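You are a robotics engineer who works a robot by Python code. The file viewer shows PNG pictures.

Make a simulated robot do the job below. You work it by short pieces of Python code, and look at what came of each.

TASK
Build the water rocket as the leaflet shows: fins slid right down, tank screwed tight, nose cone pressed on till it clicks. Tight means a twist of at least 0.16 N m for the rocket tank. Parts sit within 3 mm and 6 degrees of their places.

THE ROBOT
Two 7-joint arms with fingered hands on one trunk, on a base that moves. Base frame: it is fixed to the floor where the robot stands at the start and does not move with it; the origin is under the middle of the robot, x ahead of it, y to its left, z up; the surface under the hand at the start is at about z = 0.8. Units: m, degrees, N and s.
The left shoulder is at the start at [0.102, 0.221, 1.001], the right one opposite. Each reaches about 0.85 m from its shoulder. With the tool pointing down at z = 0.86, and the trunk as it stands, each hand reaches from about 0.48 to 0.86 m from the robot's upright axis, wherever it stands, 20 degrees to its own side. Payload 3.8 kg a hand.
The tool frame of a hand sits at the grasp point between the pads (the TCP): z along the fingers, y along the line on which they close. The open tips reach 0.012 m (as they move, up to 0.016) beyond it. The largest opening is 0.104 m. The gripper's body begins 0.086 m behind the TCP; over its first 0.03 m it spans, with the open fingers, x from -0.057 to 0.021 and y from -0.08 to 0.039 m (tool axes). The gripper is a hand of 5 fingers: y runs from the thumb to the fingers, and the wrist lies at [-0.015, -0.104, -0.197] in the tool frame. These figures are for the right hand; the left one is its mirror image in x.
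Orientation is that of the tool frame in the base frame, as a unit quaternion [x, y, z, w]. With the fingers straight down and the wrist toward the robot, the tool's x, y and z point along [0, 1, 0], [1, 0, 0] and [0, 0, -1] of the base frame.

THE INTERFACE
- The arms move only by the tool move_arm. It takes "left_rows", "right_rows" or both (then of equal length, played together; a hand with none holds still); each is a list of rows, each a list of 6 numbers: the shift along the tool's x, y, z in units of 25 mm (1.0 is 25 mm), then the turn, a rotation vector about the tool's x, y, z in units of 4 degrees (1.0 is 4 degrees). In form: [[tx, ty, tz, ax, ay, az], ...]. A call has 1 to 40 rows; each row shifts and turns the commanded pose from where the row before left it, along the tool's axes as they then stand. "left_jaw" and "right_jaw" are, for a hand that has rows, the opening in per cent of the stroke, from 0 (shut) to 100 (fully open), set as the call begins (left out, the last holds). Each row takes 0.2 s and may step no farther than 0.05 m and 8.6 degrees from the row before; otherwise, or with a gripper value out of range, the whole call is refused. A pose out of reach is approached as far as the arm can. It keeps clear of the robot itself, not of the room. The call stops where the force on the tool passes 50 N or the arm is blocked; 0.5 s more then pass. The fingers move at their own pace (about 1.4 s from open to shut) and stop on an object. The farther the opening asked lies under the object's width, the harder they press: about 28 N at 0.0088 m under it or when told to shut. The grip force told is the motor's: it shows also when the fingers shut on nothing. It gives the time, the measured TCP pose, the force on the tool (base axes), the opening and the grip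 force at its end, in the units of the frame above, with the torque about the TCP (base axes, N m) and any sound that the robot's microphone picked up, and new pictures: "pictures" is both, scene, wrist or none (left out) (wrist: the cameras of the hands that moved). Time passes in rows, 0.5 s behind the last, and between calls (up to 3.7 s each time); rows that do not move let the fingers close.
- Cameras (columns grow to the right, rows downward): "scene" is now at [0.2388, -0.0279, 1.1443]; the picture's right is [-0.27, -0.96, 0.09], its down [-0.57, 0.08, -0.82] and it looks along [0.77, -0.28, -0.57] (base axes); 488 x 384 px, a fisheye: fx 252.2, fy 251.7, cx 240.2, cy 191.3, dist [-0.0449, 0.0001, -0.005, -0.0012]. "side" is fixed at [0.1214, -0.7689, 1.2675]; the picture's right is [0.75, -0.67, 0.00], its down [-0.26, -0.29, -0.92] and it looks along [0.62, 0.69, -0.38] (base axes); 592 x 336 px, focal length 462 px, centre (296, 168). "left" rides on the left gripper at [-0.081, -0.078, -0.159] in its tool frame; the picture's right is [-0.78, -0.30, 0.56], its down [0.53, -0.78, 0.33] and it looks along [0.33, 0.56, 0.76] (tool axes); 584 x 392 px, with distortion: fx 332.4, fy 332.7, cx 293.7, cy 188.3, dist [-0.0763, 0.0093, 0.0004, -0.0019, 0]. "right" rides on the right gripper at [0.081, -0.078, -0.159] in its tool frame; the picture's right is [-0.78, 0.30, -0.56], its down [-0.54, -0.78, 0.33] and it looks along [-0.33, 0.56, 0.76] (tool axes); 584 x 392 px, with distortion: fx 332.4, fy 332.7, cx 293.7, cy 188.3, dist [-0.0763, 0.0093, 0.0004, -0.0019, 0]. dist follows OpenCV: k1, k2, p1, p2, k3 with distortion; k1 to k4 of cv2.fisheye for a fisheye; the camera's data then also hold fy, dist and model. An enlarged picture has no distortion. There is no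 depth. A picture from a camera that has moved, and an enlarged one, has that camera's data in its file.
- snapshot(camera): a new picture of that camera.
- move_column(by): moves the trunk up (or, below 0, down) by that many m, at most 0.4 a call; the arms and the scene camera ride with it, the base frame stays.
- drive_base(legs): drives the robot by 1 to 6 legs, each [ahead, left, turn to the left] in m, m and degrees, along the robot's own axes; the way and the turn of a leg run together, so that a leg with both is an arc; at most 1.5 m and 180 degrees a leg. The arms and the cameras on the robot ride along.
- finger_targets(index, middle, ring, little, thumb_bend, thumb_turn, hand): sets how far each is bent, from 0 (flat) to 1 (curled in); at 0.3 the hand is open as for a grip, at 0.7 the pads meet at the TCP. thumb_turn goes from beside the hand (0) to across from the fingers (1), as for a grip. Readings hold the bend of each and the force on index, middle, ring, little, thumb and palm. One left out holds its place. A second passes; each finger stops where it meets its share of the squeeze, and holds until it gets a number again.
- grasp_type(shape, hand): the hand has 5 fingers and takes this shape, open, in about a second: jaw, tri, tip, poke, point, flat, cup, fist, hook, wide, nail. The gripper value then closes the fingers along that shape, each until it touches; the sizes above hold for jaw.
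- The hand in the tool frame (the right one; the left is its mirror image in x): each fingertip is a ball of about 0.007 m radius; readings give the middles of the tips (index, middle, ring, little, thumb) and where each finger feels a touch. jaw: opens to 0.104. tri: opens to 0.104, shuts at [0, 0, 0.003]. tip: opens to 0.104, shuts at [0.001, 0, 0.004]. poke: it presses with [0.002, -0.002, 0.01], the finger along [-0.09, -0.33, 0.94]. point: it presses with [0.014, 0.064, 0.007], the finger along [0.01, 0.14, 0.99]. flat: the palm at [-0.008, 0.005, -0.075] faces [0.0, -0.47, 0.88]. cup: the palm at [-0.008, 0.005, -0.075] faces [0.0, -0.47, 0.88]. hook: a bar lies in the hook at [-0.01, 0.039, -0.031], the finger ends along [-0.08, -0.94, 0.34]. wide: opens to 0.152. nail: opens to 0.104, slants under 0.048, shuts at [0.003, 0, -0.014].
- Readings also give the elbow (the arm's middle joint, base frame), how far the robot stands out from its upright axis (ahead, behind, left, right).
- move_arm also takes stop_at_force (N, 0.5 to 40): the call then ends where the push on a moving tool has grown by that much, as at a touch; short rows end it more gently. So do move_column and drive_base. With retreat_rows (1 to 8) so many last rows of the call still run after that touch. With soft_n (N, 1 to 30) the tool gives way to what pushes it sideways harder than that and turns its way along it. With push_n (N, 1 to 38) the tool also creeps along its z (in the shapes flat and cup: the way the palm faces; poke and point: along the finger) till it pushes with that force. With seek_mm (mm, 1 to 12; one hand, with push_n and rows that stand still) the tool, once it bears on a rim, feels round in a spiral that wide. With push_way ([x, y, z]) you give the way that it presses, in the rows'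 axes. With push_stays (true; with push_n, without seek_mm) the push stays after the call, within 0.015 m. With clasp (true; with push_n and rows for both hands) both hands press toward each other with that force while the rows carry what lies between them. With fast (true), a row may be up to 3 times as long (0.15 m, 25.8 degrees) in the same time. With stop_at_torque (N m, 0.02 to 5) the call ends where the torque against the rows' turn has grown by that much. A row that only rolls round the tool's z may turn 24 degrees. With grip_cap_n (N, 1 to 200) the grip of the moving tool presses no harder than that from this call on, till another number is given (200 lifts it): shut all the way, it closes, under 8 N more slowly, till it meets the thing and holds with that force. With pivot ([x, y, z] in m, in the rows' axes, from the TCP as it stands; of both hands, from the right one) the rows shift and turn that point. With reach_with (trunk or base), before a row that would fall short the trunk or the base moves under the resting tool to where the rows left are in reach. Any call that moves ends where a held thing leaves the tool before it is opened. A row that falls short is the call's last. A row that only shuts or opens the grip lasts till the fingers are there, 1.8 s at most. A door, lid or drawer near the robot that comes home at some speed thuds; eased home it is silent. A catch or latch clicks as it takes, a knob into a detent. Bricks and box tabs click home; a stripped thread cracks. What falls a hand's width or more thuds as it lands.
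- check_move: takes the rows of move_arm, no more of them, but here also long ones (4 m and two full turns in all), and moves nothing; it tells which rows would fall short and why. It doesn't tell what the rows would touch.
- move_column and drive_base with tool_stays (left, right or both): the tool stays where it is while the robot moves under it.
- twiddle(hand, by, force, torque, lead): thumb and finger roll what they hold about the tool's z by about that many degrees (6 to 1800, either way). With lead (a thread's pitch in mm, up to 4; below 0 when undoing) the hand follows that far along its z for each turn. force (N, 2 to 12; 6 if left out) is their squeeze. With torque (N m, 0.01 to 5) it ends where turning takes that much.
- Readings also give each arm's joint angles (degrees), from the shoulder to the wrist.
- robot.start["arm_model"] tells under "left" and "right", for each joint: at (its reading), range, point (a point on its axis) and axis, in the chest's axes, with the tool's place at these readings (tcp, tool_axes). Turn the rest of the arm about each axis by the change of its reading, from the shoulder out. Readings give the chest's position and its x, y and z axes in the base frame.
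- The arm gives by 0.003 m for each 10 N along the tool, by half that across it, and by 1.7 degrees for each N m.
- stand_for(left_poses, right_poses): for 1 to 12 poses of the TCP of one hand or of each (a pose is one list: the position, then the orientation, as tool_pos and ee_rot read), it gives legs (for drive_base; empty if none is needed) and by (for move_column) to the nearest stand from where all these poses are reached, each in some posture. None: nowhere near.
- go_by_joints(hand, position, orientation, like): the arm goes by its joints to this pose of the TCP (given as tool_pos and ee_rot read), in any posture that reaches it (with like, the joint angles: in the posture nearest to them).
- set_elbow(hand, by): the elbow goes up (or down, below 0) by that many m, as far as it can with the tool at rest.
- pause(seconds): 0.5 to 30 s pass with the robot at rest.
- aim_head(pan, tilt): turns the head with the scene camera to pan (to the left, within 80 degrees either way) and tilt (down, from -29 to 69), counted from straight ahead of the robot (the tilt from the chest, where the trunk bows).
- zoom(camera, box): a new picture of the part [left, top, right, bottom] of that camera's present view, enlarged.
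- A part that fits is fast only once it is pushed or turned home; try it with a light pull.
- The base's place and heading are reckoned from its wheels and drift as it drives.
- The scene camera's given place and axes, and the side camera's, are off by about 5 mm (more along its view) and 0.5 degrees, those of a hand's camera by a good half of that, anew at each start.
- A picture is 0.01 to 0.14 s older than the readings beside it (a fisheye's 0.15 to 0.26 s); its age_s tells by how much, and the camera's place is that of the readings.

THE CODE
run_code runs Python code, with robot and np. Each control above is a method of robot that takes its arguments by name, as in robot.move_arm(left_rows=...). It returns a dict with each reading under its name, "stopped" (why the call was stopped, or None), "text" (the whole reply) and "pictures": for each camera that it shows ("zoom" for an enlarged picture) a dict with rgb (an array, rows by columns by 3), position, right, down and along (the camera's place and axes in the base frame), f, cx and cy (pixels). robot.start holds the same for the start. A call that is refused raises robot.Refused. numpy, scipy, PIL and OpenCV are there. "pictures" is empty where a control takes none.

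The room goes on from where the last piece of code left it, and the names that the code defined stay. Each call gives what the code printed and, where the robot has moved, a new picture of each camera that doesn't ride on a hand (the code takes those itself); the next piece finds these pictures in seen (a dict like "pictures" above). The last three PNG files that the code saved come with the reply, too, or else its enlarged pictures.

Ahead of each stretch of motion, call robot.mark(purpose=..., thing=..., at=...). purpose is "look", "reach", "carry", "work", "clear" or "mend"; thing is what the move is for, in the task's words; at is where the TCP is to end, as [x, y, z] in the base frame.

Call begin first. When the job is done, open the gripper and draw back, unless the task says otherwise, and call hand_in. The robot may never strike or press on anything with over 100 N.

Request:
begin()

```text
The code runs in /workdir/runs/start0.
clock: 0.0
left_tool_pos: [0.5066, 0.0813, 1.136]
left_ee_rot: [0.707, 0.707, 0.0, 0.0]
left_wrist_force: [-0.7, -0.5, -0.5]
left_wrist_torque: [0.02, -0.06, 0.0]
left_width: 0.1037
left_grasp_force: 0.0
left_shape: jaw
left_bend: [0.3, 0.3, 0.3, 0.3, 0.3, 0.97]
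left_finger forces: [0.0, 0.0, 0.0, 0.0, 0.1, 0.0]
left_fingertips: [[-0.0055, 0.0581, 0.0038], [0.0111, 0.0597, 0.0042], [0.0282, 0.0594, 0.0005], [0.0429, 0.0566, -0.0191], [0.0, -0.0586, 0.0017]]
left_joint angles: [132.1, 29.1, -58.4, 94.6, 78.9, -115.2, 59.7]
left_elbow: [0.3442, 0.341, 1.1227]
right_tool_pos: [0.5028, -0.3639, 1.1513]
right_ee_rot: [0.707, 0.707, 0.0, 0.0]
right_wrist_force: [0.1, -0.3, -0.2]
right_wrist_torque: [0.02, 0.06, 0.03]
right_width: 0.1036
right_grasp_force: 0.0
right_shape: jaw
right_bend: [0.3, 0.3, 0.3, 0.3, 0.3, 0.97]
right_finger forces: [0.0, 0.1, 0.1, 0.0, 0.1, 0.0]
right_fingertips: [[0.0064, 0.0578, 0.0035], [-0.011, 0.0589, 0.0039], [-0.0279, 0.0589, -0.0003], [-0.0429, 0.0568, -0.0188], [-0.0001, -0.0589, 0.0021]]
right_joint angles: [16.2, 122.1, 38.7, 89.4, 114.3, -84.9, 18.9]
right_elbow: [0.1354, -0.4629, 1.1721]
trunk travel left (down, up): [-0.1, 0.356]
robot x, y, heading: [-0.0004, 0.0034, 0.0]
stands out: [0.582, 0.321, 0.418, 0.533]
chest position: [0.0651, 0.0004, 1.0133]
chest axes: [[0.9459, 0.0, -0.3246], [0.0, 1.0, 0.0001], [0.3246, -0.0001, 0.9459]]
head pan, tilt: [-16.7, 16.7]
at 0 s; pictures: scene, side
```

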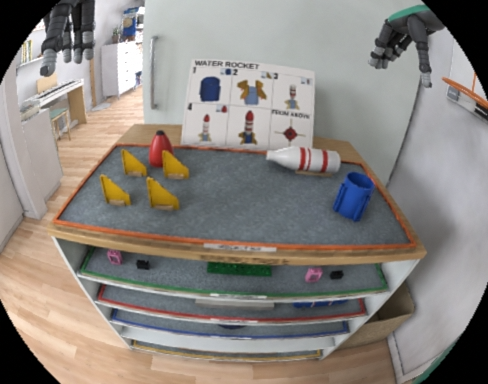

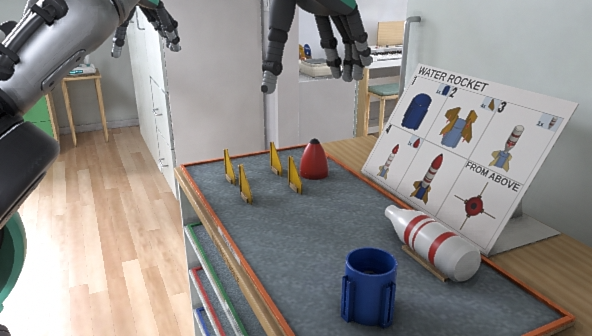

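```python
from PIL import Image
print(robot.start.keys())
def sv(p,name):
    Image.fromarray(np.asarray(p['rgb']).astype('uint8')).save(name)
r=robot.zoom(camera='scene',box=[175,50,325,160]); sv(r['pictures']['zoom'],'a.png'); print(r['text'])
r=robot.zoom(camera='side',box=[355,55,585,260]); sv(r['pictures']['zoom'],'b.png')
print({k:(v if k!='rgb' else v.shape) for k,v in r['pictures']['zoom'].items()})
print({k:(v if k!='rgb' else v.shape) for k,v in robot.start['pictures']['scene'].items()})
print(robot.start['arm_model'])
```

```text
dict_keys(['stopped', 'text', 'clock', 'left_tool_pos', 'left_ee_rot', 'left_wrist_force', 'left_wrist_torque', 'left_width', 'left_grasp_force', 'left_shape', 'left_bend', 'left_finger forces', 'left_fingertips', 'left_joint angles', 'left_elbow', 'right_tool_pos', 'right_ee_rot', 'right_wrist_force', 'right_wrist_torque', 'right_width', 'right_grasp_force', 'right_shape', 'right_bend', 'right_finger forces', 'right_fingertips', 'right_joint angles', 'right_elbow', 'trunk travel left (down, up)', 'robot x, y, heading', 'stands out', 'chest position', 'chest axes', 'head pan, tilt', 'pictures', 'arm_model'])
2.72 times; it has an f, cx and cy of its own
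{'position': array([ 0.1214, -0.7689,  1.2675]), 'right': array([ 0.7454, -0.6666,  0.    ]), 'down': array([-0.2563, -0.2866, -0.9231]), 'along': array([ 0.6154,  0.6881, -0.3845]), 'f': 756.5, 'cx': 106.8, 'cy': 185.2, 'age_s': 0.051, 'rgb': (336, 592, 3)}
{'position': array([ 0.2388, -0.0279,  1.1443]), 'right': array([-0.2717, -0.9579,  0.0932]), 'down': array([-0.571 ,  0.0825, -0.8168]), 'along': array([ 0.7747, -0.2752, -0.5693]), 'f': 252.2, 'cx': 240.2, 'cy': 191.3, 'fy': 251.7, 'dist': array([-0.0449,  0.0001, -0.005 , -0.0012]), 'model': 'fisheye', 'age_s': 0.248, 'rgb': (384, 488, 3)}
{'left': {'at': [132.12, 29.1, -58.42, 94.62, 78.87, -115.17, 59.67], 'range': [[-66.0, 170.0], [-23.0, 147.0], [-147.0, 147.0], [2.0, 144.0], [-164.0, 164.0], [-115.0, 115.0], [-172.0, 172.0]], 'point': [[0.0396, 0.1521, 0.0002], [0.0396, 0.2212, 0.0002], [0.0964, 0.2638, 0.0515], [0.2275, 0.3412, 0.1911], [0.2364, 0.2717, 0.2747], [0.215, 0.0975, 0.4123], [0.2605, 0.0975, 0.3815]], 'axis': [[0.0, -1.0, 0.0001], [-0.6709, 0.0001, 0.7415], [-0.648, -0.4863, -0.5862], [0.7604, -0.4577, -0.4608], [0.0962, 0.7811, -0.6169], [-0.4834, -0.5051, -0.715], [-0.8284, 0.0, 0.5601]], 'slides': [False, False, False, False, False, False, False], 'tcp': [0.3778, 0.0825, 0.2596], 'tool_axes': [[-0.0001, 1.0, -0.0001], [0.9459, 0.0001, 0.3245], [0.3245, -0.0001, -0.9459]]}, 'right': {'at': [16.16, 122.1, 38.67, 89.43, 114.27, -84.93, 18.94], 'range': [[-66.0, 170.0], [-23.0, 147.0], [-147.0, 147.0], [2.0, 144.0], [-164.0, 164.0], [-115.0, 115.0], [-172.0, 172.0]], 'point': [[0.0396, -0.152, 0.0002], [0.0396, -0.221, 0.0002], [0.0266, -0.2953, 0.0449], [0.0142, -0.4586, 0.1707], [0.0727, -0.4498, 0.2623], [0.2067, -0.3776, 0.4253], [0.2522, -0.3776, 0.3945]], 'axis': [[0.0, -1.0, 0.0001], [-0.9604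, 0.0, -0.2786], [-0.148, -0.8471, 0.5103], [-0.7844, 0.4149, 0.4611], [0.6008, 0.3236, 0.731], [0.182, -0.9458, 0.2691], [0.8284, 0.0001, -0.5601]], 'slides': [False, False, False, False, False, False, False], 'tcp': [0.3695, -0.3626, 0.2726], 'tool_axes': [[-0.0002, 1.0, -0.0002], [0.9459, 0.0002, 0.3245], [0.3245, -0.0001, -0.9459]]}}
at 0 s; pictures: a.png, b.png
```

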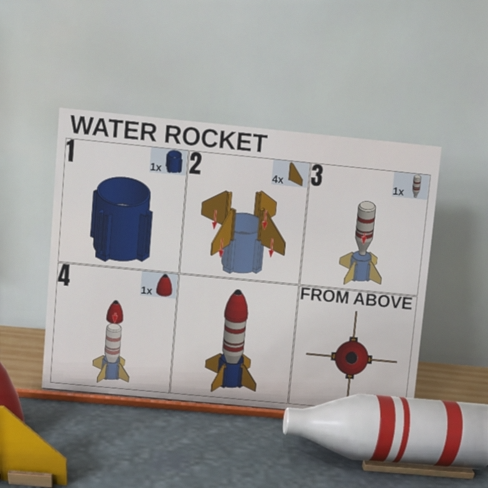

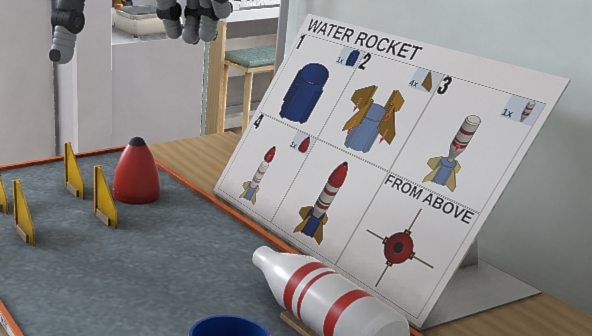

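```python
Z={}
def zm(cam,box,name,up=2):
    r=robot.zoom(camera=cam,box=box); p=r['pictures']['zoom']; Z[name]=p
    im=Image.fromarray(np.asarray(p['rgb']).astype('uint8'))
    im=im.resize((im.width*up,im.height*up),Image.LANCZOS); im.save(name+'.png'); return p
zm('scene',[228,68,274,110],'l2')
zm('scene',[268,72,314,114],'l3')
zm('side',[425,85,515,160],'l2s');
```

```text
at 0 s; pictures: l2.png, l3.png, l2s.png
```

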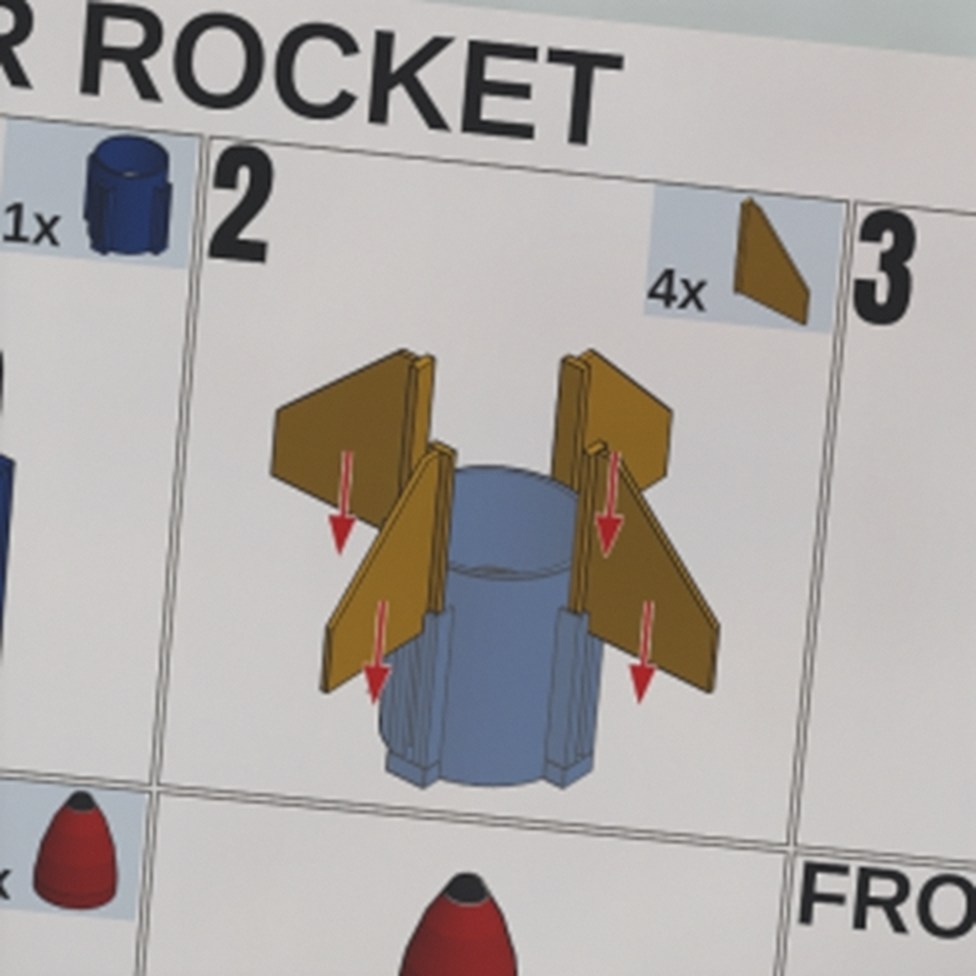

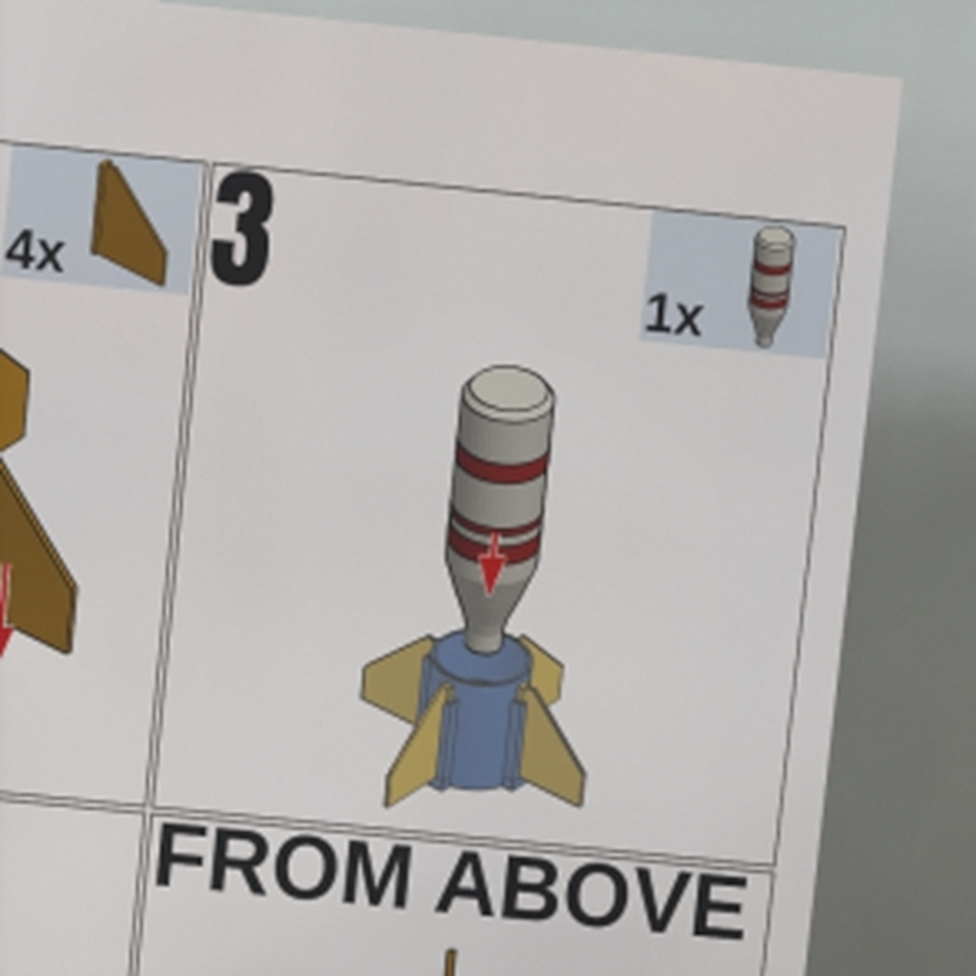

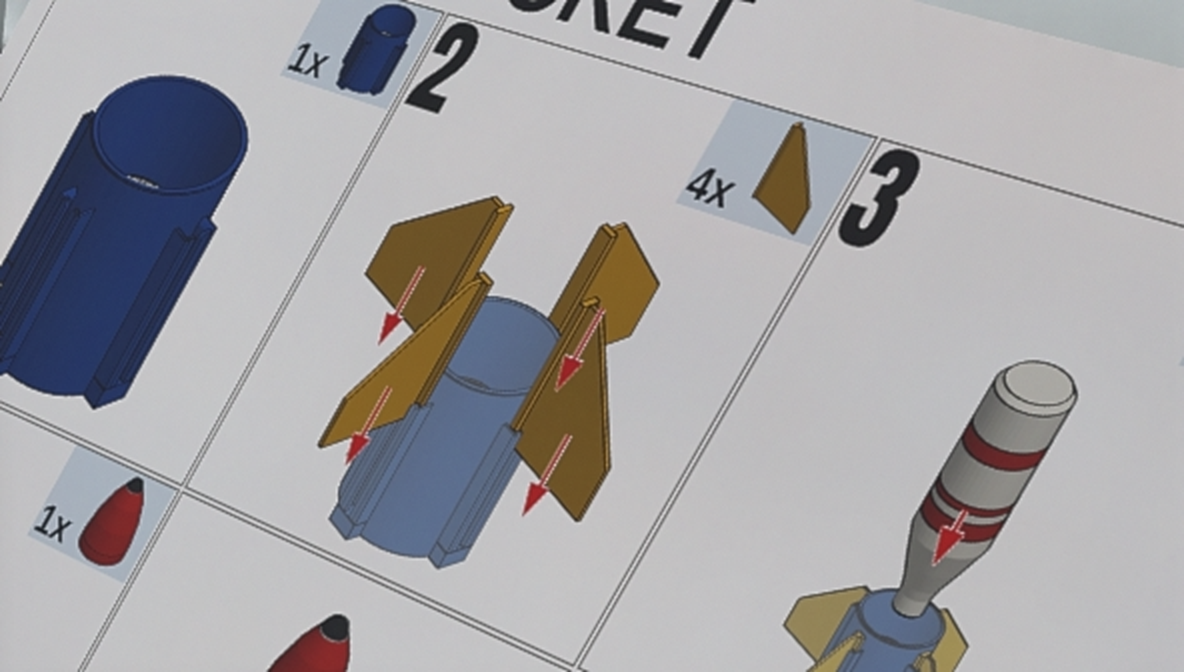

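```python
zm('scene',[90,120,200,220],'fins')
zm('scene',[320,160,390,230],'tail')
zm('scene',[255,125,355,195],'tank');
```

```text
at 0 s; pictures: fins.png, tail.png, tank.png
```

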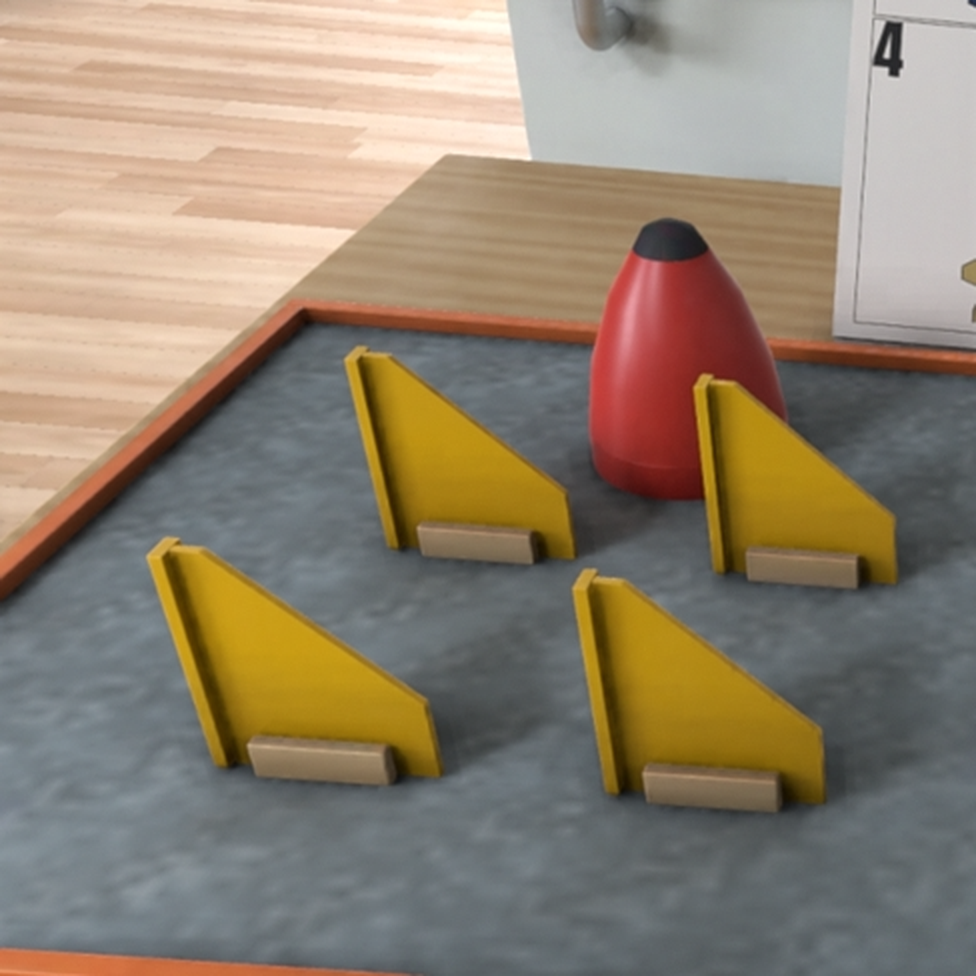

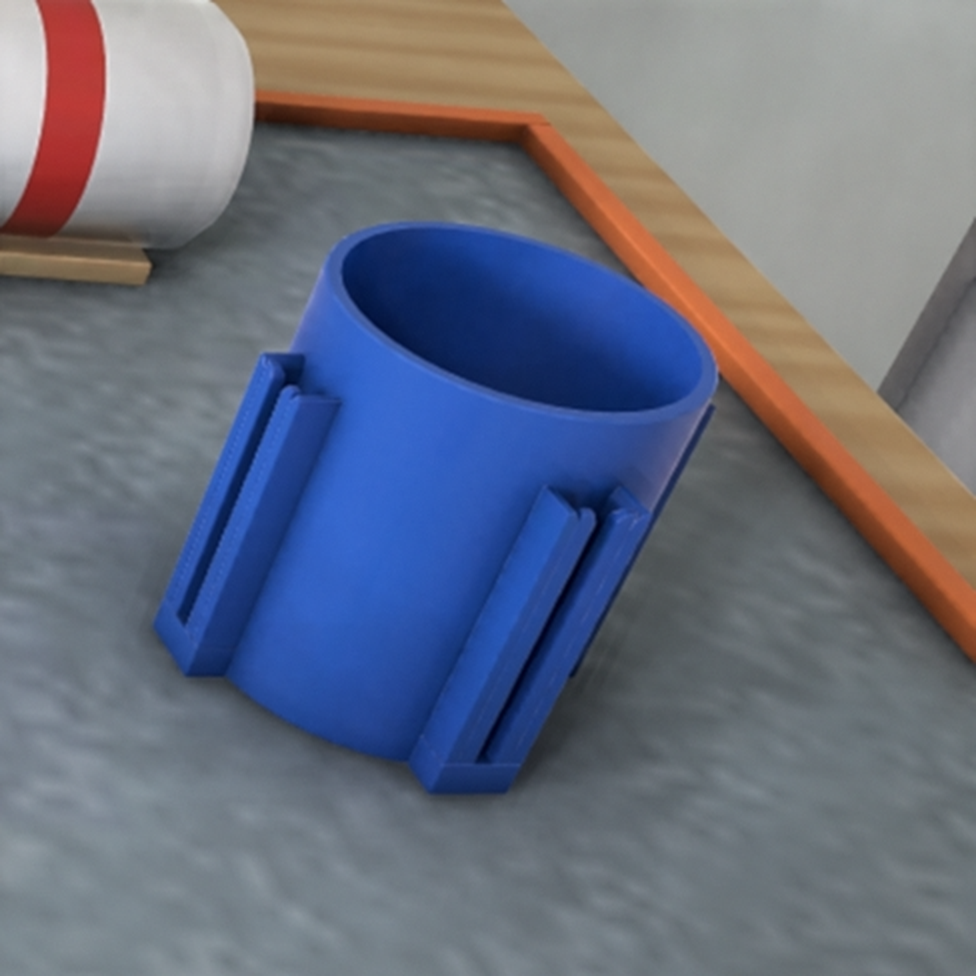

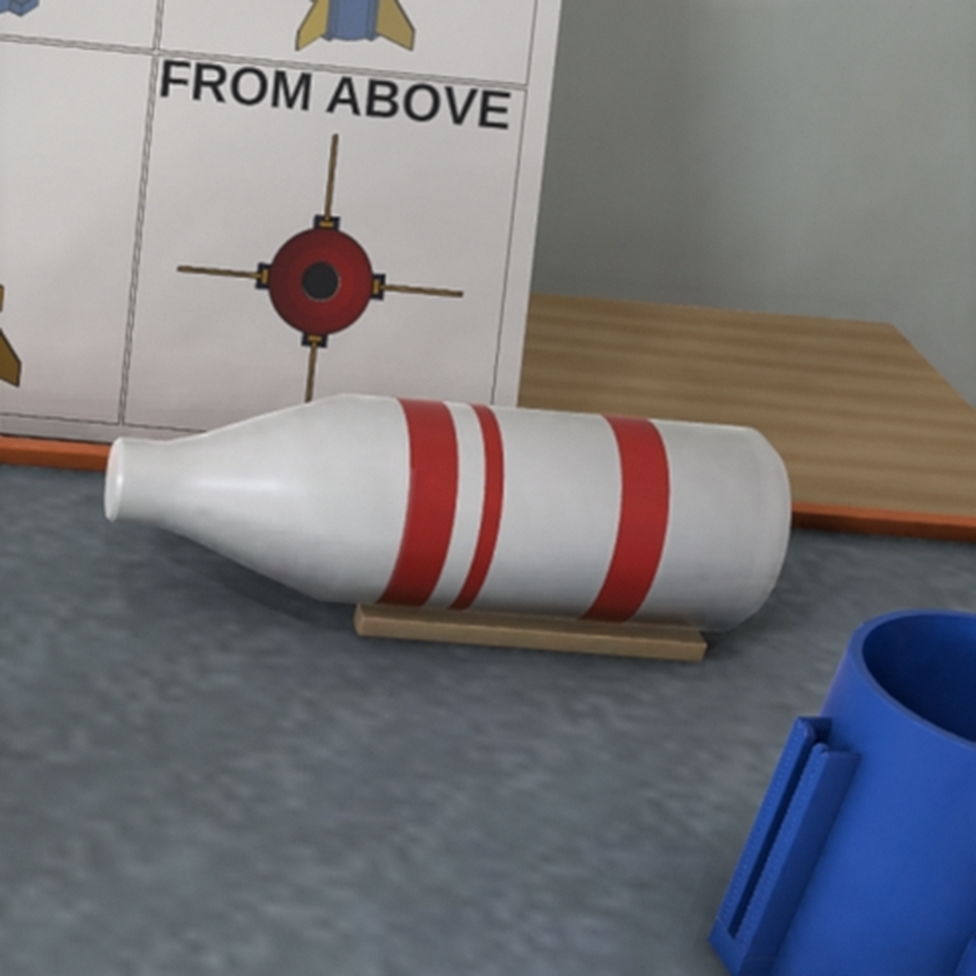

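```python
zm('side',[210,130,340,210],'fins_s')
zm('side',[315,240,425,335],'tail_s')
zm('side',[370,195,500,295],'tank_s');
```

```text
at 0 s; pictures: fins_s.png, tail_s.png, tank_s.png
```

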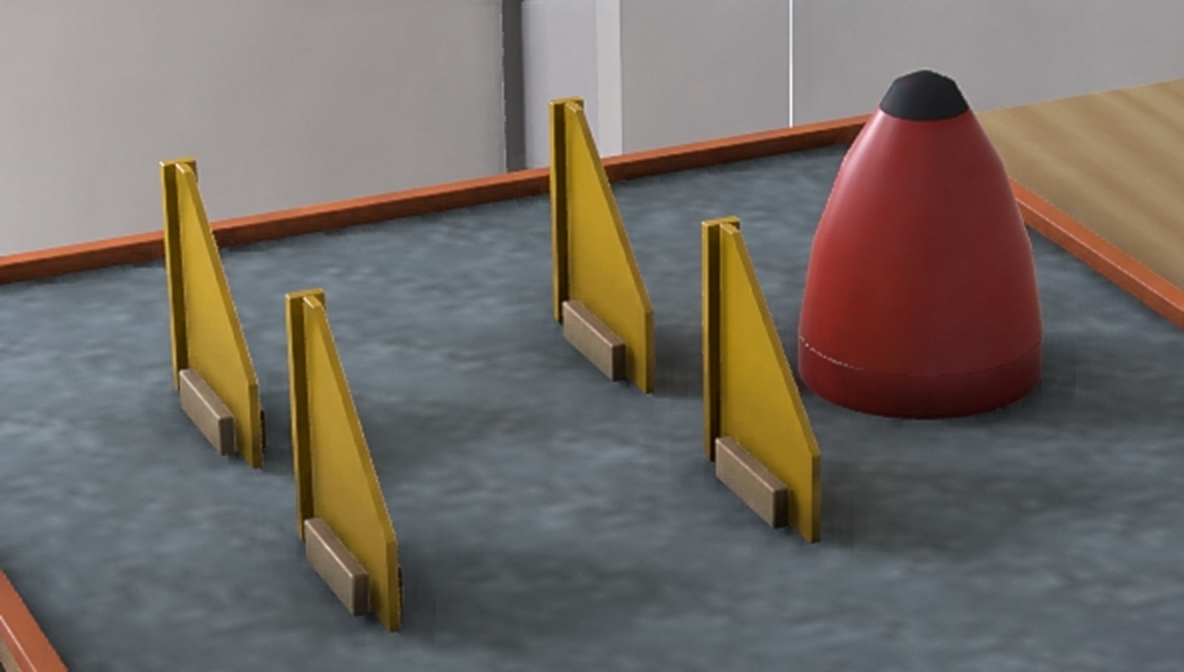

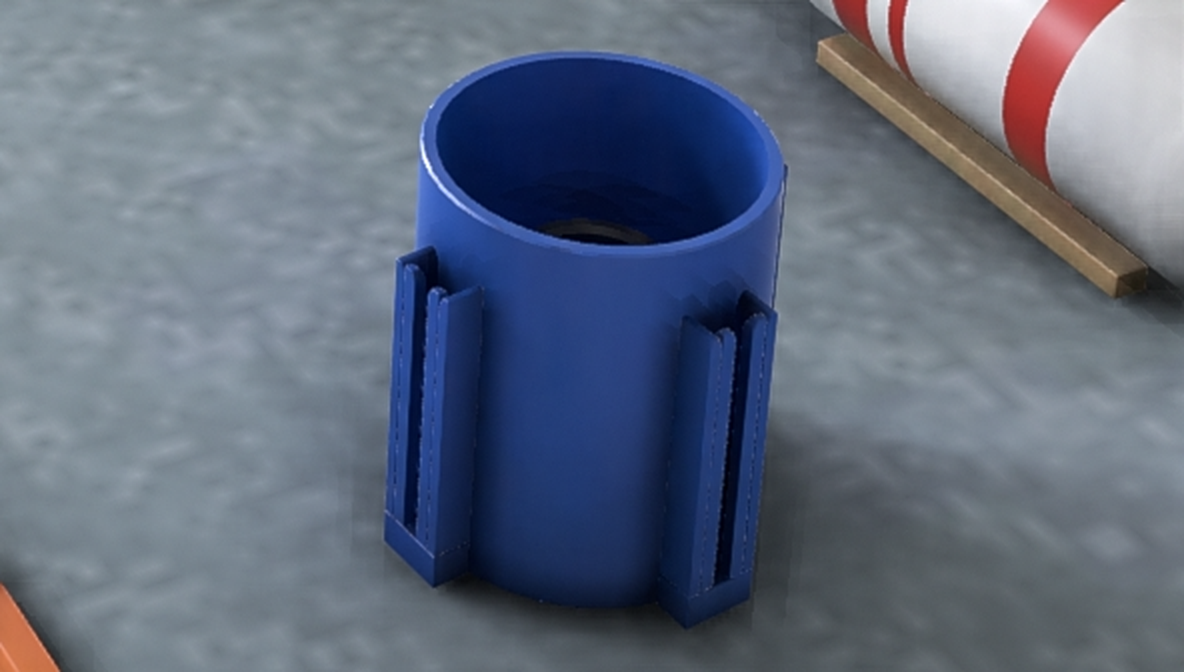

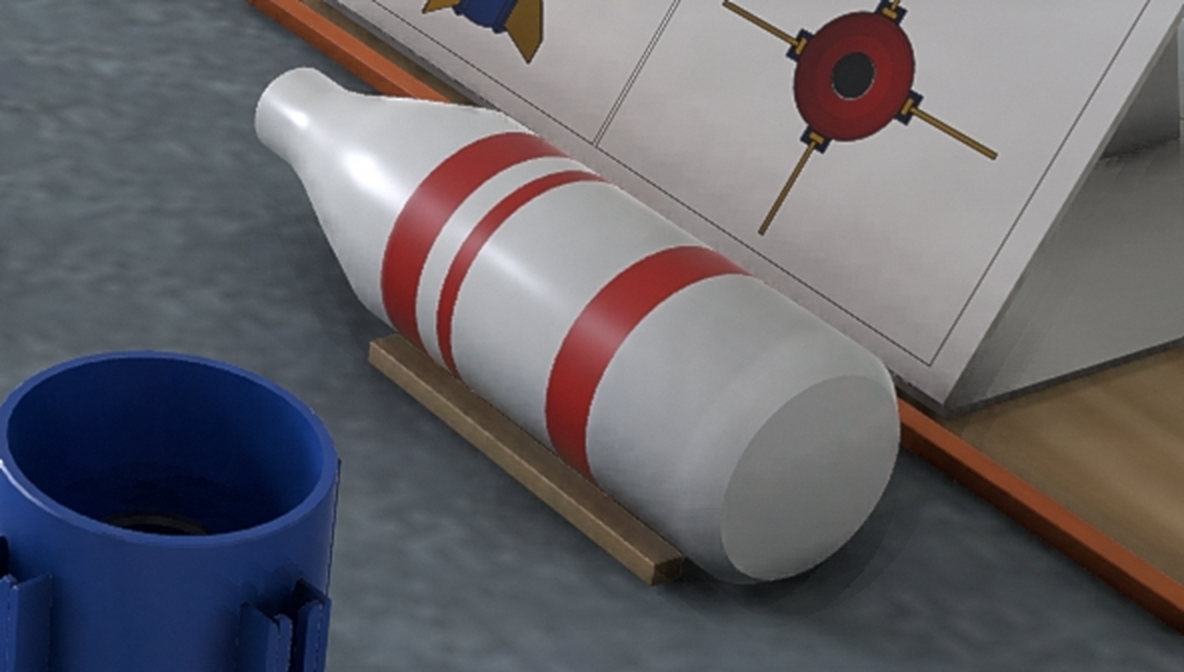

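```python
import cv2
from scipy.spatial.transform import Rotation as Rot
from scipy.optimize import least_squares
np.set_printoptions(precision=4,suppress=True,linewidth=150)
def ray(p,u,v,up=2):
    u=(u+0.5)/up-0.5; v=(v+0.5)/up-0.5
    d=p['along']+p['right']*(u-p['cx'])/p['f']+p['down']*(v-p['cy'])/p.get('fy',p['f'])
    return np.array(p['position']),d/np.linalg.norm(d)
def proj(p,X,up=2):
    d=np.atleast_2d(X)-p['position']; z=d@p['along']
    u=p['cx']+p['f']*(d@p['right'])/z; v=p['cy']+p.get('fy',p['f'])*(d@p['down'])/z
    return np.stack([(u+0.5)*up-0.5,(v+0.5)*up-0.5],1)
def tri(*rays):
    A=np.zeros((3,3));b=np.zeros(3)
    for o,d in rays:
        M=np.eye(3)-np.outer(d,d);A+=M;b+=M@o
    X=np.linalg.solve(A,b)
    return X,[round(1000*np.linalg.norm(np.cross(X-o,d)),1) for o,d in rays]
def onz(r,z): o,d=r; return o+d*(z-o[2])/d[2]
for k,p in Z.items(): print(k,{a:b for a,b in p.items() if a!='rgb'})
pts={'A_top':((165,546),(178,161)),'A_tipbot':((441,777),(259,467)),'A_tiptop':((428,702),(255,384)),
'B_top':((586,576),(305,293)),'B_tipbot':((825,803),(396,630)),'B_tiptop':((822,731),(392,542)),
'C_top':((357,353),(566,100)),'C_tipbot':((576,558),(650,392)),'C_tiptop':((567,491),(650,312)),
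'D_top':((705,380),(720,221)),'D_tipbot':((898,583),(816,541)),'D_tiptop':((895,517),(816,455)),
'cone':((670,222),(925,72))}
for k,(a,b) in pts.items(): print(k,*tri(ray(Z['fins'],*a),ray(Z['fins_s'],*b)))
```

```text
l2 {'position': array([ 0.2388, -0.0279,  1.1443]), 'right': array([-0.2717, -0.9579,  0.0932]), 'down': array([-0.571 ,  0.0825, -0.8168]), 'along': array([ 0.7747, -0.2752, -0.5693]), 'f': 1820.5, 'cx': 157.2, 'cy': 1046.0, 'age_s': 0.248}
l3 {'position': array([ 0.2388, -0.0279,  1.1443]), 'right': array([-0.2717, -0.9579,  0.0932]), 'down': array([-0.571 ,  0.0825, -0.8168]), 'along': array([ 0.7747, -0.2752, -0.5693]), 'f': 1820.5, 'cx': -164.0, 'cy': 1026.6, 'age_s': 0.248}
l2s {'position': array([ 0.1214, -0.7689,  1.2675]), 'right': array([ 0.7454, -0.6666,  0.    ]), 'down': array([-0.2563, -0.2866, -0.9231]), 'along': array([ 0.6154,  0.6881, -0.3845]), 'f': 2067.9, 'cx': -483.5, 'cy': 371.8, 'age_s': 0.051}
fins {'position': array([ 0.2388, -0.0279,  1.1443]), 'right': array([-0.2717, -0.9579,  0.0932]), 'down': array([-0.571 ,  0.0825, -0.8168]), 'along': array([ 0.7747, -0.2752, -0.5693]), 'f': 872.8, 'cx': 628.7, 'cy': 335.2, 'age_s': 0.248}
tail {'position': array([ 0.2388, -0.0279,  1.1443]), 'right': array([-0.2717, -0.9579,  0.0932]), 'down': array([-0.571 ,  0.0825, -0.8168]), 'along': array([ 0.7747, -0.2752, -0.5693]), 'f': 1321.5, 'cx': -434.7, 'cy': 220.7, 'age_s': 0.248}
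tank {'position': array([ 0.2388, -0.0279,  1.1443]), 'right': array([-0.2717, -0.9579,  0.0932]), 'down': array([-0.571 ,  0.0825, -0.8168]), 'along': array([ 0.7747, -0.2752, -0.5693]), 'f': 1079.9, 'cx': -63.4, 'cy': 394.8, 'age_s': 0.248}
fins_s {'position': array([ 0.1214, -0.7689,  1.2675]), 'right': array([ 0.7454, -0.6666,  0.    ]), 'down': array([-0.2563, -0.2866, -0.9231]), 'along': array([ 0.6154,  0.6881, -0.3845]), 'f': 1938.6, 'cx': 384.2, 'cy': 159.6, 'age_s': 0.051}
tail_s {'position': array([ 0.1214, -0.7689,  1.2675]), 'right': array([ 0.7454, -0.6666,  0.    ]), 'down': array([-0.2563, -0.2866, -0.9231]), 'along': array([ 0.6154,  0.6881, -0.3845]), 'f': 1632.5, 'cx': 34.3, 'cy': -254.7, 'age_s': 0.051}
tank_s {'position': array([ 0.1214, -0.7689,  1.2675]), 'right': array([ 0.7454, -0.6666,  0.    ]), 'down': array([-0.2563, -0.2866, -0.9231]), 'along': array([ 0.6154,  0.6881, -0.3845]), 'f': 1550.9, 'cx': -171.0, 'cy': -90.7, 'age_s': 0.051}
A_top [0.6881 0.1174 0.8844] [np.float64(0.4), np.float64(0.4)]
A_tipbot [0.6725 0.0612 0.8124] [np.float64(0.4), np.float64(0.4)]
A_tiptop [0.6723 0.0603 0.8386] [np.float64(0.8), np.float64(0.8)]
B_top [0.6583 0.0131 0.8845] [np.float64(1.2), np.float64(1.2)]
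B_tipbot [ 0.6422 -0.0438  0.8126] [np.float64(1.0), np.float64(1.0)]
B_tiptop [ 0.642  -0.0442  0.8383] [np.float64(1.5), np.float64(1.5)]
C_top [0.8044 0.0854 0.8838] [np.float64(0.3), np.float64(0.3)]
C_tipbot [0.7879 0.0281 0.8128] [np.float64(0.6), np.float64(0.6)]
C_tiptop [0.7881 0.0278 0.8385] [np.float64(1.0), np.float64(1.0)]
D_top [ 0.7736 -0.0199  0.8843] [np.float64(1.0), np.float64(1.0)]
D_tipbot [ 0.7573 -0.0774  0.8129] [np.float64(1.0), np.float64(1.0)]
D_tiptop [ 0.7576 -0.0771  0.8385] [np.float64(1.5), np.float64(1.5)]
cone [ 0.8586 -0.0119  0.9051] [np.float64(0.2), np.float64(0.2)]
at 0 s; pictures: none, as the robot has not moved
```

```python
zm('scene',[330,165,380,225],'t1')
zm('side',[330,243,410,333],'t2',up=3)
zm('scene',[145,172,187,214],'fB')
```

```text
at 0 s; pictures: t1.png, t2.png, fB.png
```

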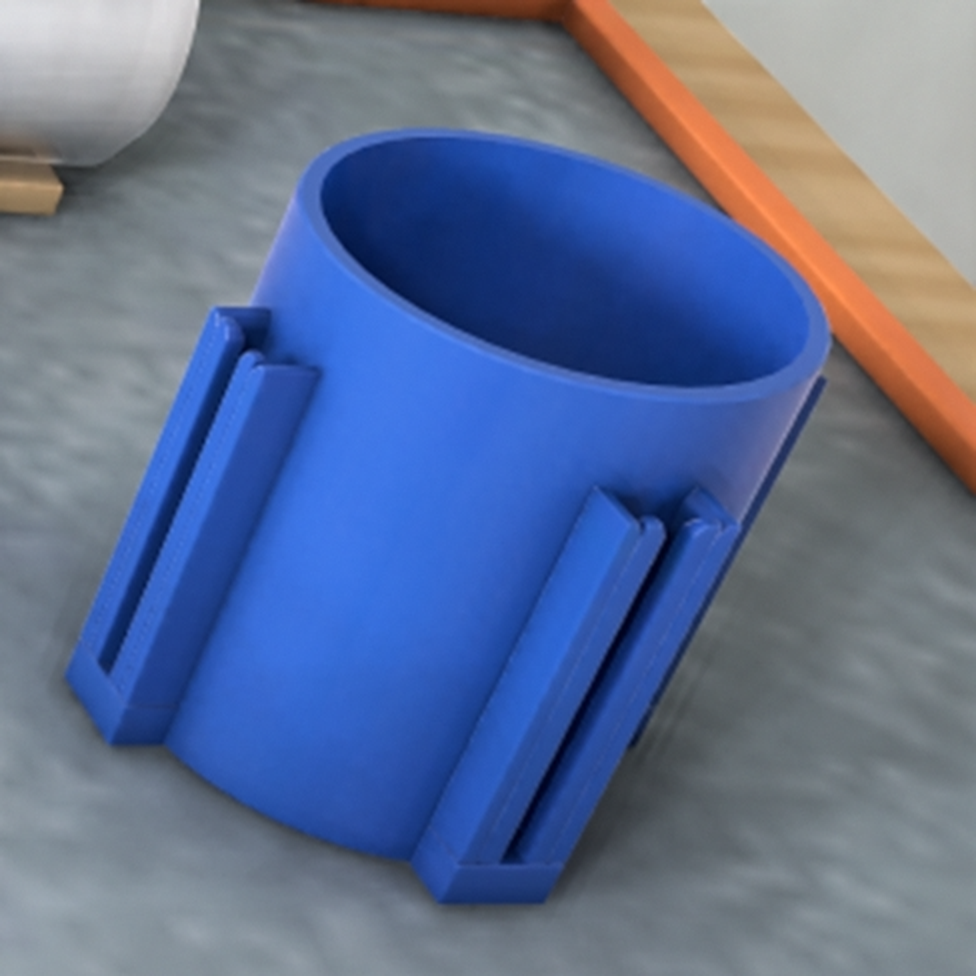

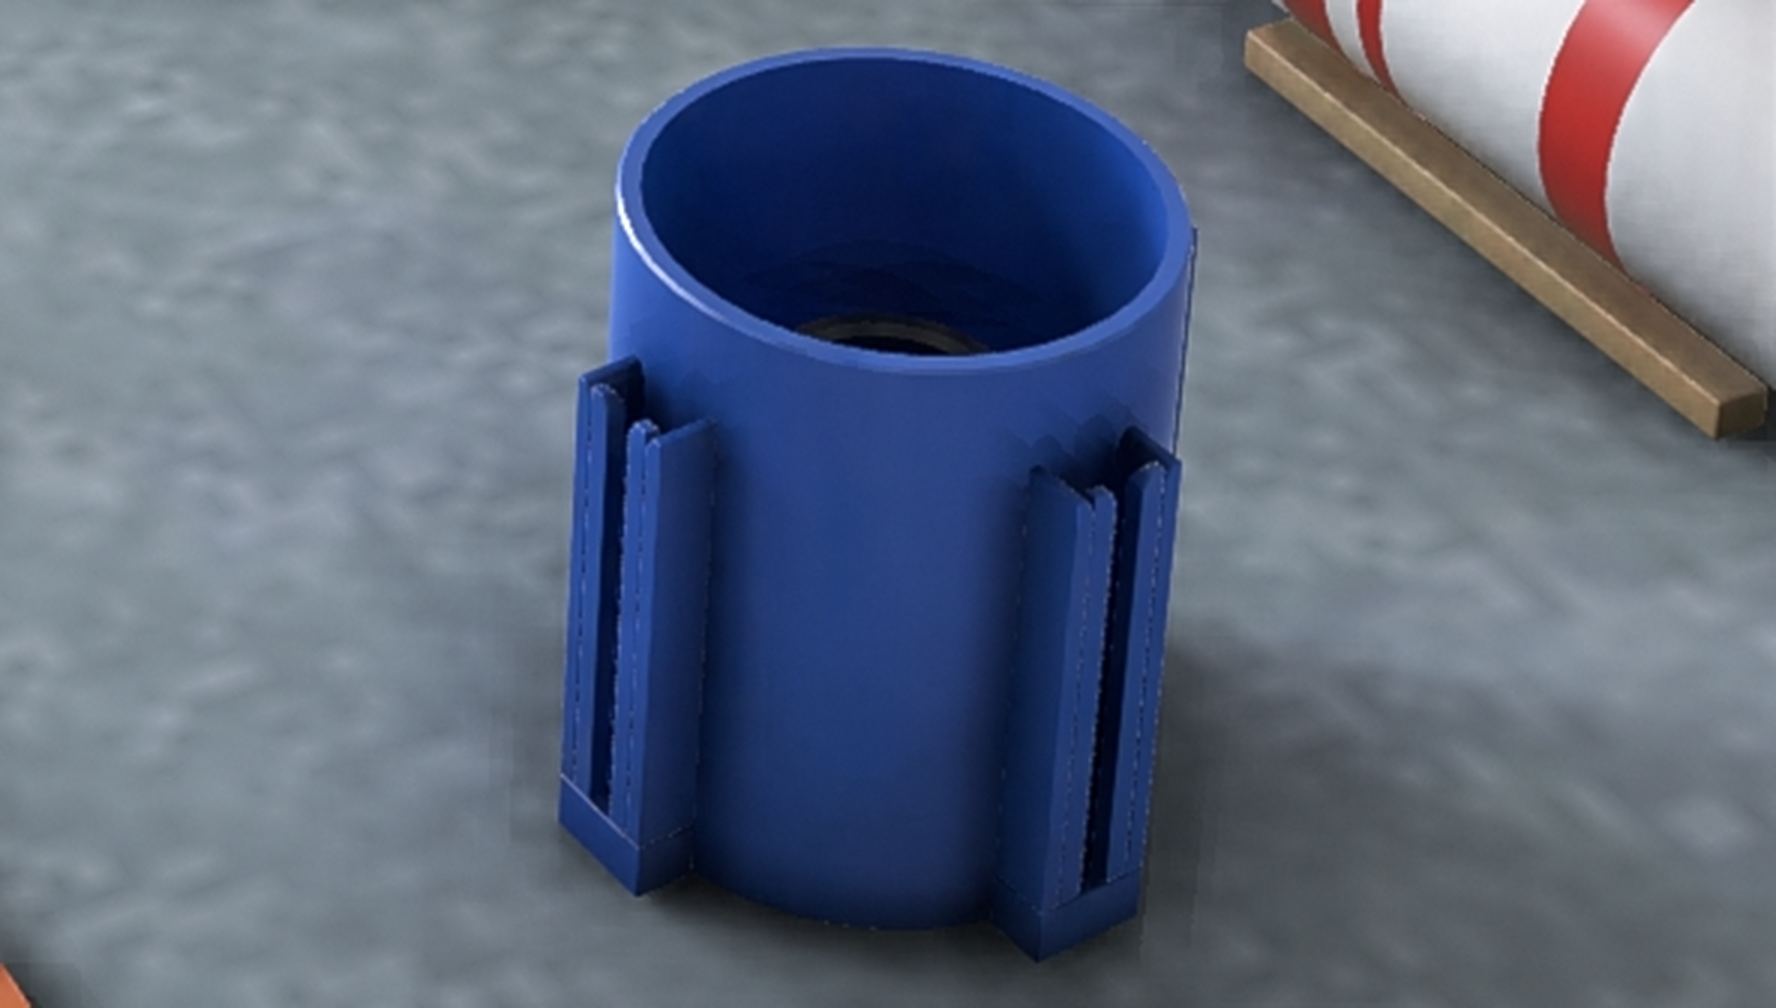

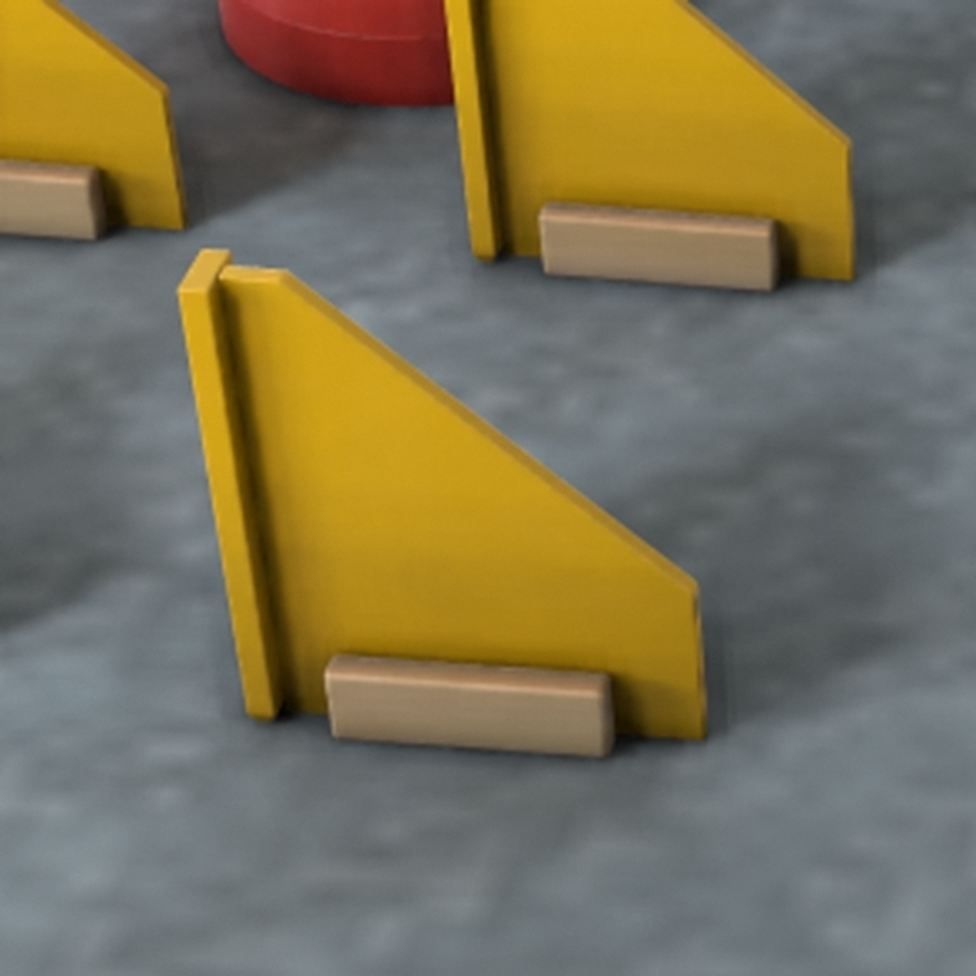

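```python
t1,t2=Z['t1'],Z['t2']
for a,b in [((441,902),(558,822)),((546,901),(638,895)),((638,525),(580,377)),((739,527),(657,442)),((598,484),(638,358)),((697,486),(712,420)),((459,865),(560,773)),((563,865),(638,848))]:
    print(*tri(ray(t1,*a),ray(t2,*b,up=3)))
# rim fit
rim1=[(298,200),(320,158),(370,133),(430,127),(520,136),(620,166),(720,213),(790,268),(825,315),(831,345),(810,382),(760,398),(690,403),(600,393),(500,362),(400,310),(330,255)]
rim2=[(616,195),(630,145),(680,95),(760,60),(860,46),(960,55),(1060,85),(1140,135),(1185,195),(1192,240),(1170,295),(1110,345),(1020,370),(920,375),(820,360),(720,320),(650,265)]
def res(x):
    out=[]
    for p,pp,up in ((t1,rim1,2),(t2,rim2,3)):
        for u in pp:
            P=onz(ray(p,*u,up=up),x[2]); out.append(np.hypot(P[0]-x[0],P[1]-x[1])-x[3])
    return out
s=least_squares(res,[0.56,-0.42,0.9,0.035]);print(s.x,np.abs(s.fun).max())
for u in [(65,680),(112,745),(441,902),(546,901)]: print(onz(ray(t1,*u),0.8125))
for u in [(558,822),(638,895),(1037,963),(1137,915)]: print(onz(ray(t2,*u,up=3),0.8125))
print('tank')
print(tri(ray(Z['tank'],114,479),ray(Z['tank_s'],285,105)))
print(tri(ray(Z['tank'],358,635),ray(Z['tank_s'],370,360)))
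print(tri(ray(Z['tank'],703,660),ray(Z['tank_s'],653,585)))
print('fin')
for u in [(247,717),(272,719),(705,740),(332,738),(605,757)]: print(onz(ray(Z['fB'],*u),0.8125))
for u in [(179,291),(208,290),(231,251),(203,250),(285,270),(283,280)]: print(onz(ray(Z['fB'],*u),0.8845))
```

```text
[ 0.5308 -0.4114  0.8122] [np.float64(3.7), np.float64(3.7)]
[ 0.528  -0.4278  0.8124] [np.float64(3.6), np.float64(3.6)]
[ 0.5303 -0.4115  0.8816] [np.float64(3.3), np.float64(3.3)]
[ 0.528  -0.4265  0.8813] [np.float64(3.3), np.float64(3.3)]
[ 0.5396 -0.413   0.8812] [np.float64(3.6), np.float64(3.6)]
[ 0.537  -0.4276  0.8811] [np.float64(3.6), np.float64(3.6)]
[ 0.5308 -0.4111  0.8197] [np.float64(3.5), np.float64(3.5)]
[ 0.528  -0.4274  0.8196] [np.float64(3.6), np.float64(3.6)]
[ 0.5721 -0.4297  0.8969  0.0362] 0.00566103906405515
[ 0.5919 -0.3869  0.8125]
[ 0.5763 -0.3849  0.8125]
[ 0.5354 -0.4139  0.8125]
[ 0.5327 -0.4306  0.8125]
[ 0.5255 -0.4136  0.8125]
[ 0.5231 -0.4297  0.8125]
[ 0.551  -0.4711  0.8125]
[ 0.5673 -0.4741  0.8125]
tank
(array([ 0.7932, -0.2927,  0.8455]), [np.float64(2.5), np.float64(2.5)])
(array([ 0.7451, -0.3618,  0.8124]), [np.float64(2.9), np.float64(2.9)])
(array([ 0.7144, -0.4673,  0.8131]), [np.float64(3.7), np.float64(3.7)])
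fin
[0.6584 0.0165 0.8125]
[0.6574 0.0132 0.8125]
[ 0.6435 -0.0438  0.8125]
[0.652  0.0054 0.8125]
[ 0.642  -0.0303  0.8125]
[0.6546 0.0164 0.8845]
[0.6544 0.013  0.8845]
[0.6634 0.0104 0.8845]
[0.6641 0.0138 0.8845]
[0.658  0.0038 0.8845]
[0.6556 0.004  0.8845]
at 0 s; pictures: none, as the robot has not moved
```

```python
def snap(cam,name,up=2):
    r=robot.snapshot(camera=cam); p=r['pictures'][cam]; Z[name]=p
    im=Image.fromarray(np.asarray(p['rgb']).astype('uint8'))
    im=im.resize((im.width*up,im.height*up),Image.LANCZOS); im.save(name+'.png'); return p
p=snap('right','R0'); print({a:b for a,b in p.items() if a!='rgb'})
p=snap('left','L0'); print({a:b for a,b in p.items() if a!='rgb'})
```

```text
{'position': array([ 0.4233, -0.2825,  1.3103]), 'right': array([ 0.2956, -0.7763,  0.5567]), 'down': array([-0.7763, -0.5349, -0.3335]), 'along': array([ 0.5567, -0.3337, -0.7608]), 'f': 332.4, 'cx': 293.7, 'cy': 188.3, 'fy': 332.7, 'dist': array([-0.0763,  0.0093,  0.0004, -0.0019,  0.    ]), 'model': 'radial', 'age_s': 0.036}
{'position': array([ 0.4281, -0.0001,  1.2953]), 'right': array([-0.2963, -0.7766, -0.556 ]), 'down': array([-0.7777,  0.534 , -0.3315]), 'along': array([ 0.5545,  0.3342, -0.7621]), 'f': 332.4, 'cx': 293.7, 'cy': 188.3, 'fy': 332.7, 'dist': array([-0.0763,  0.0093,  0.0004, -0.0019,  0.    ]), 'model': 'radial', 'age_s': 0.055}
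at 0 s; pictures: R0.png, L0.png
```

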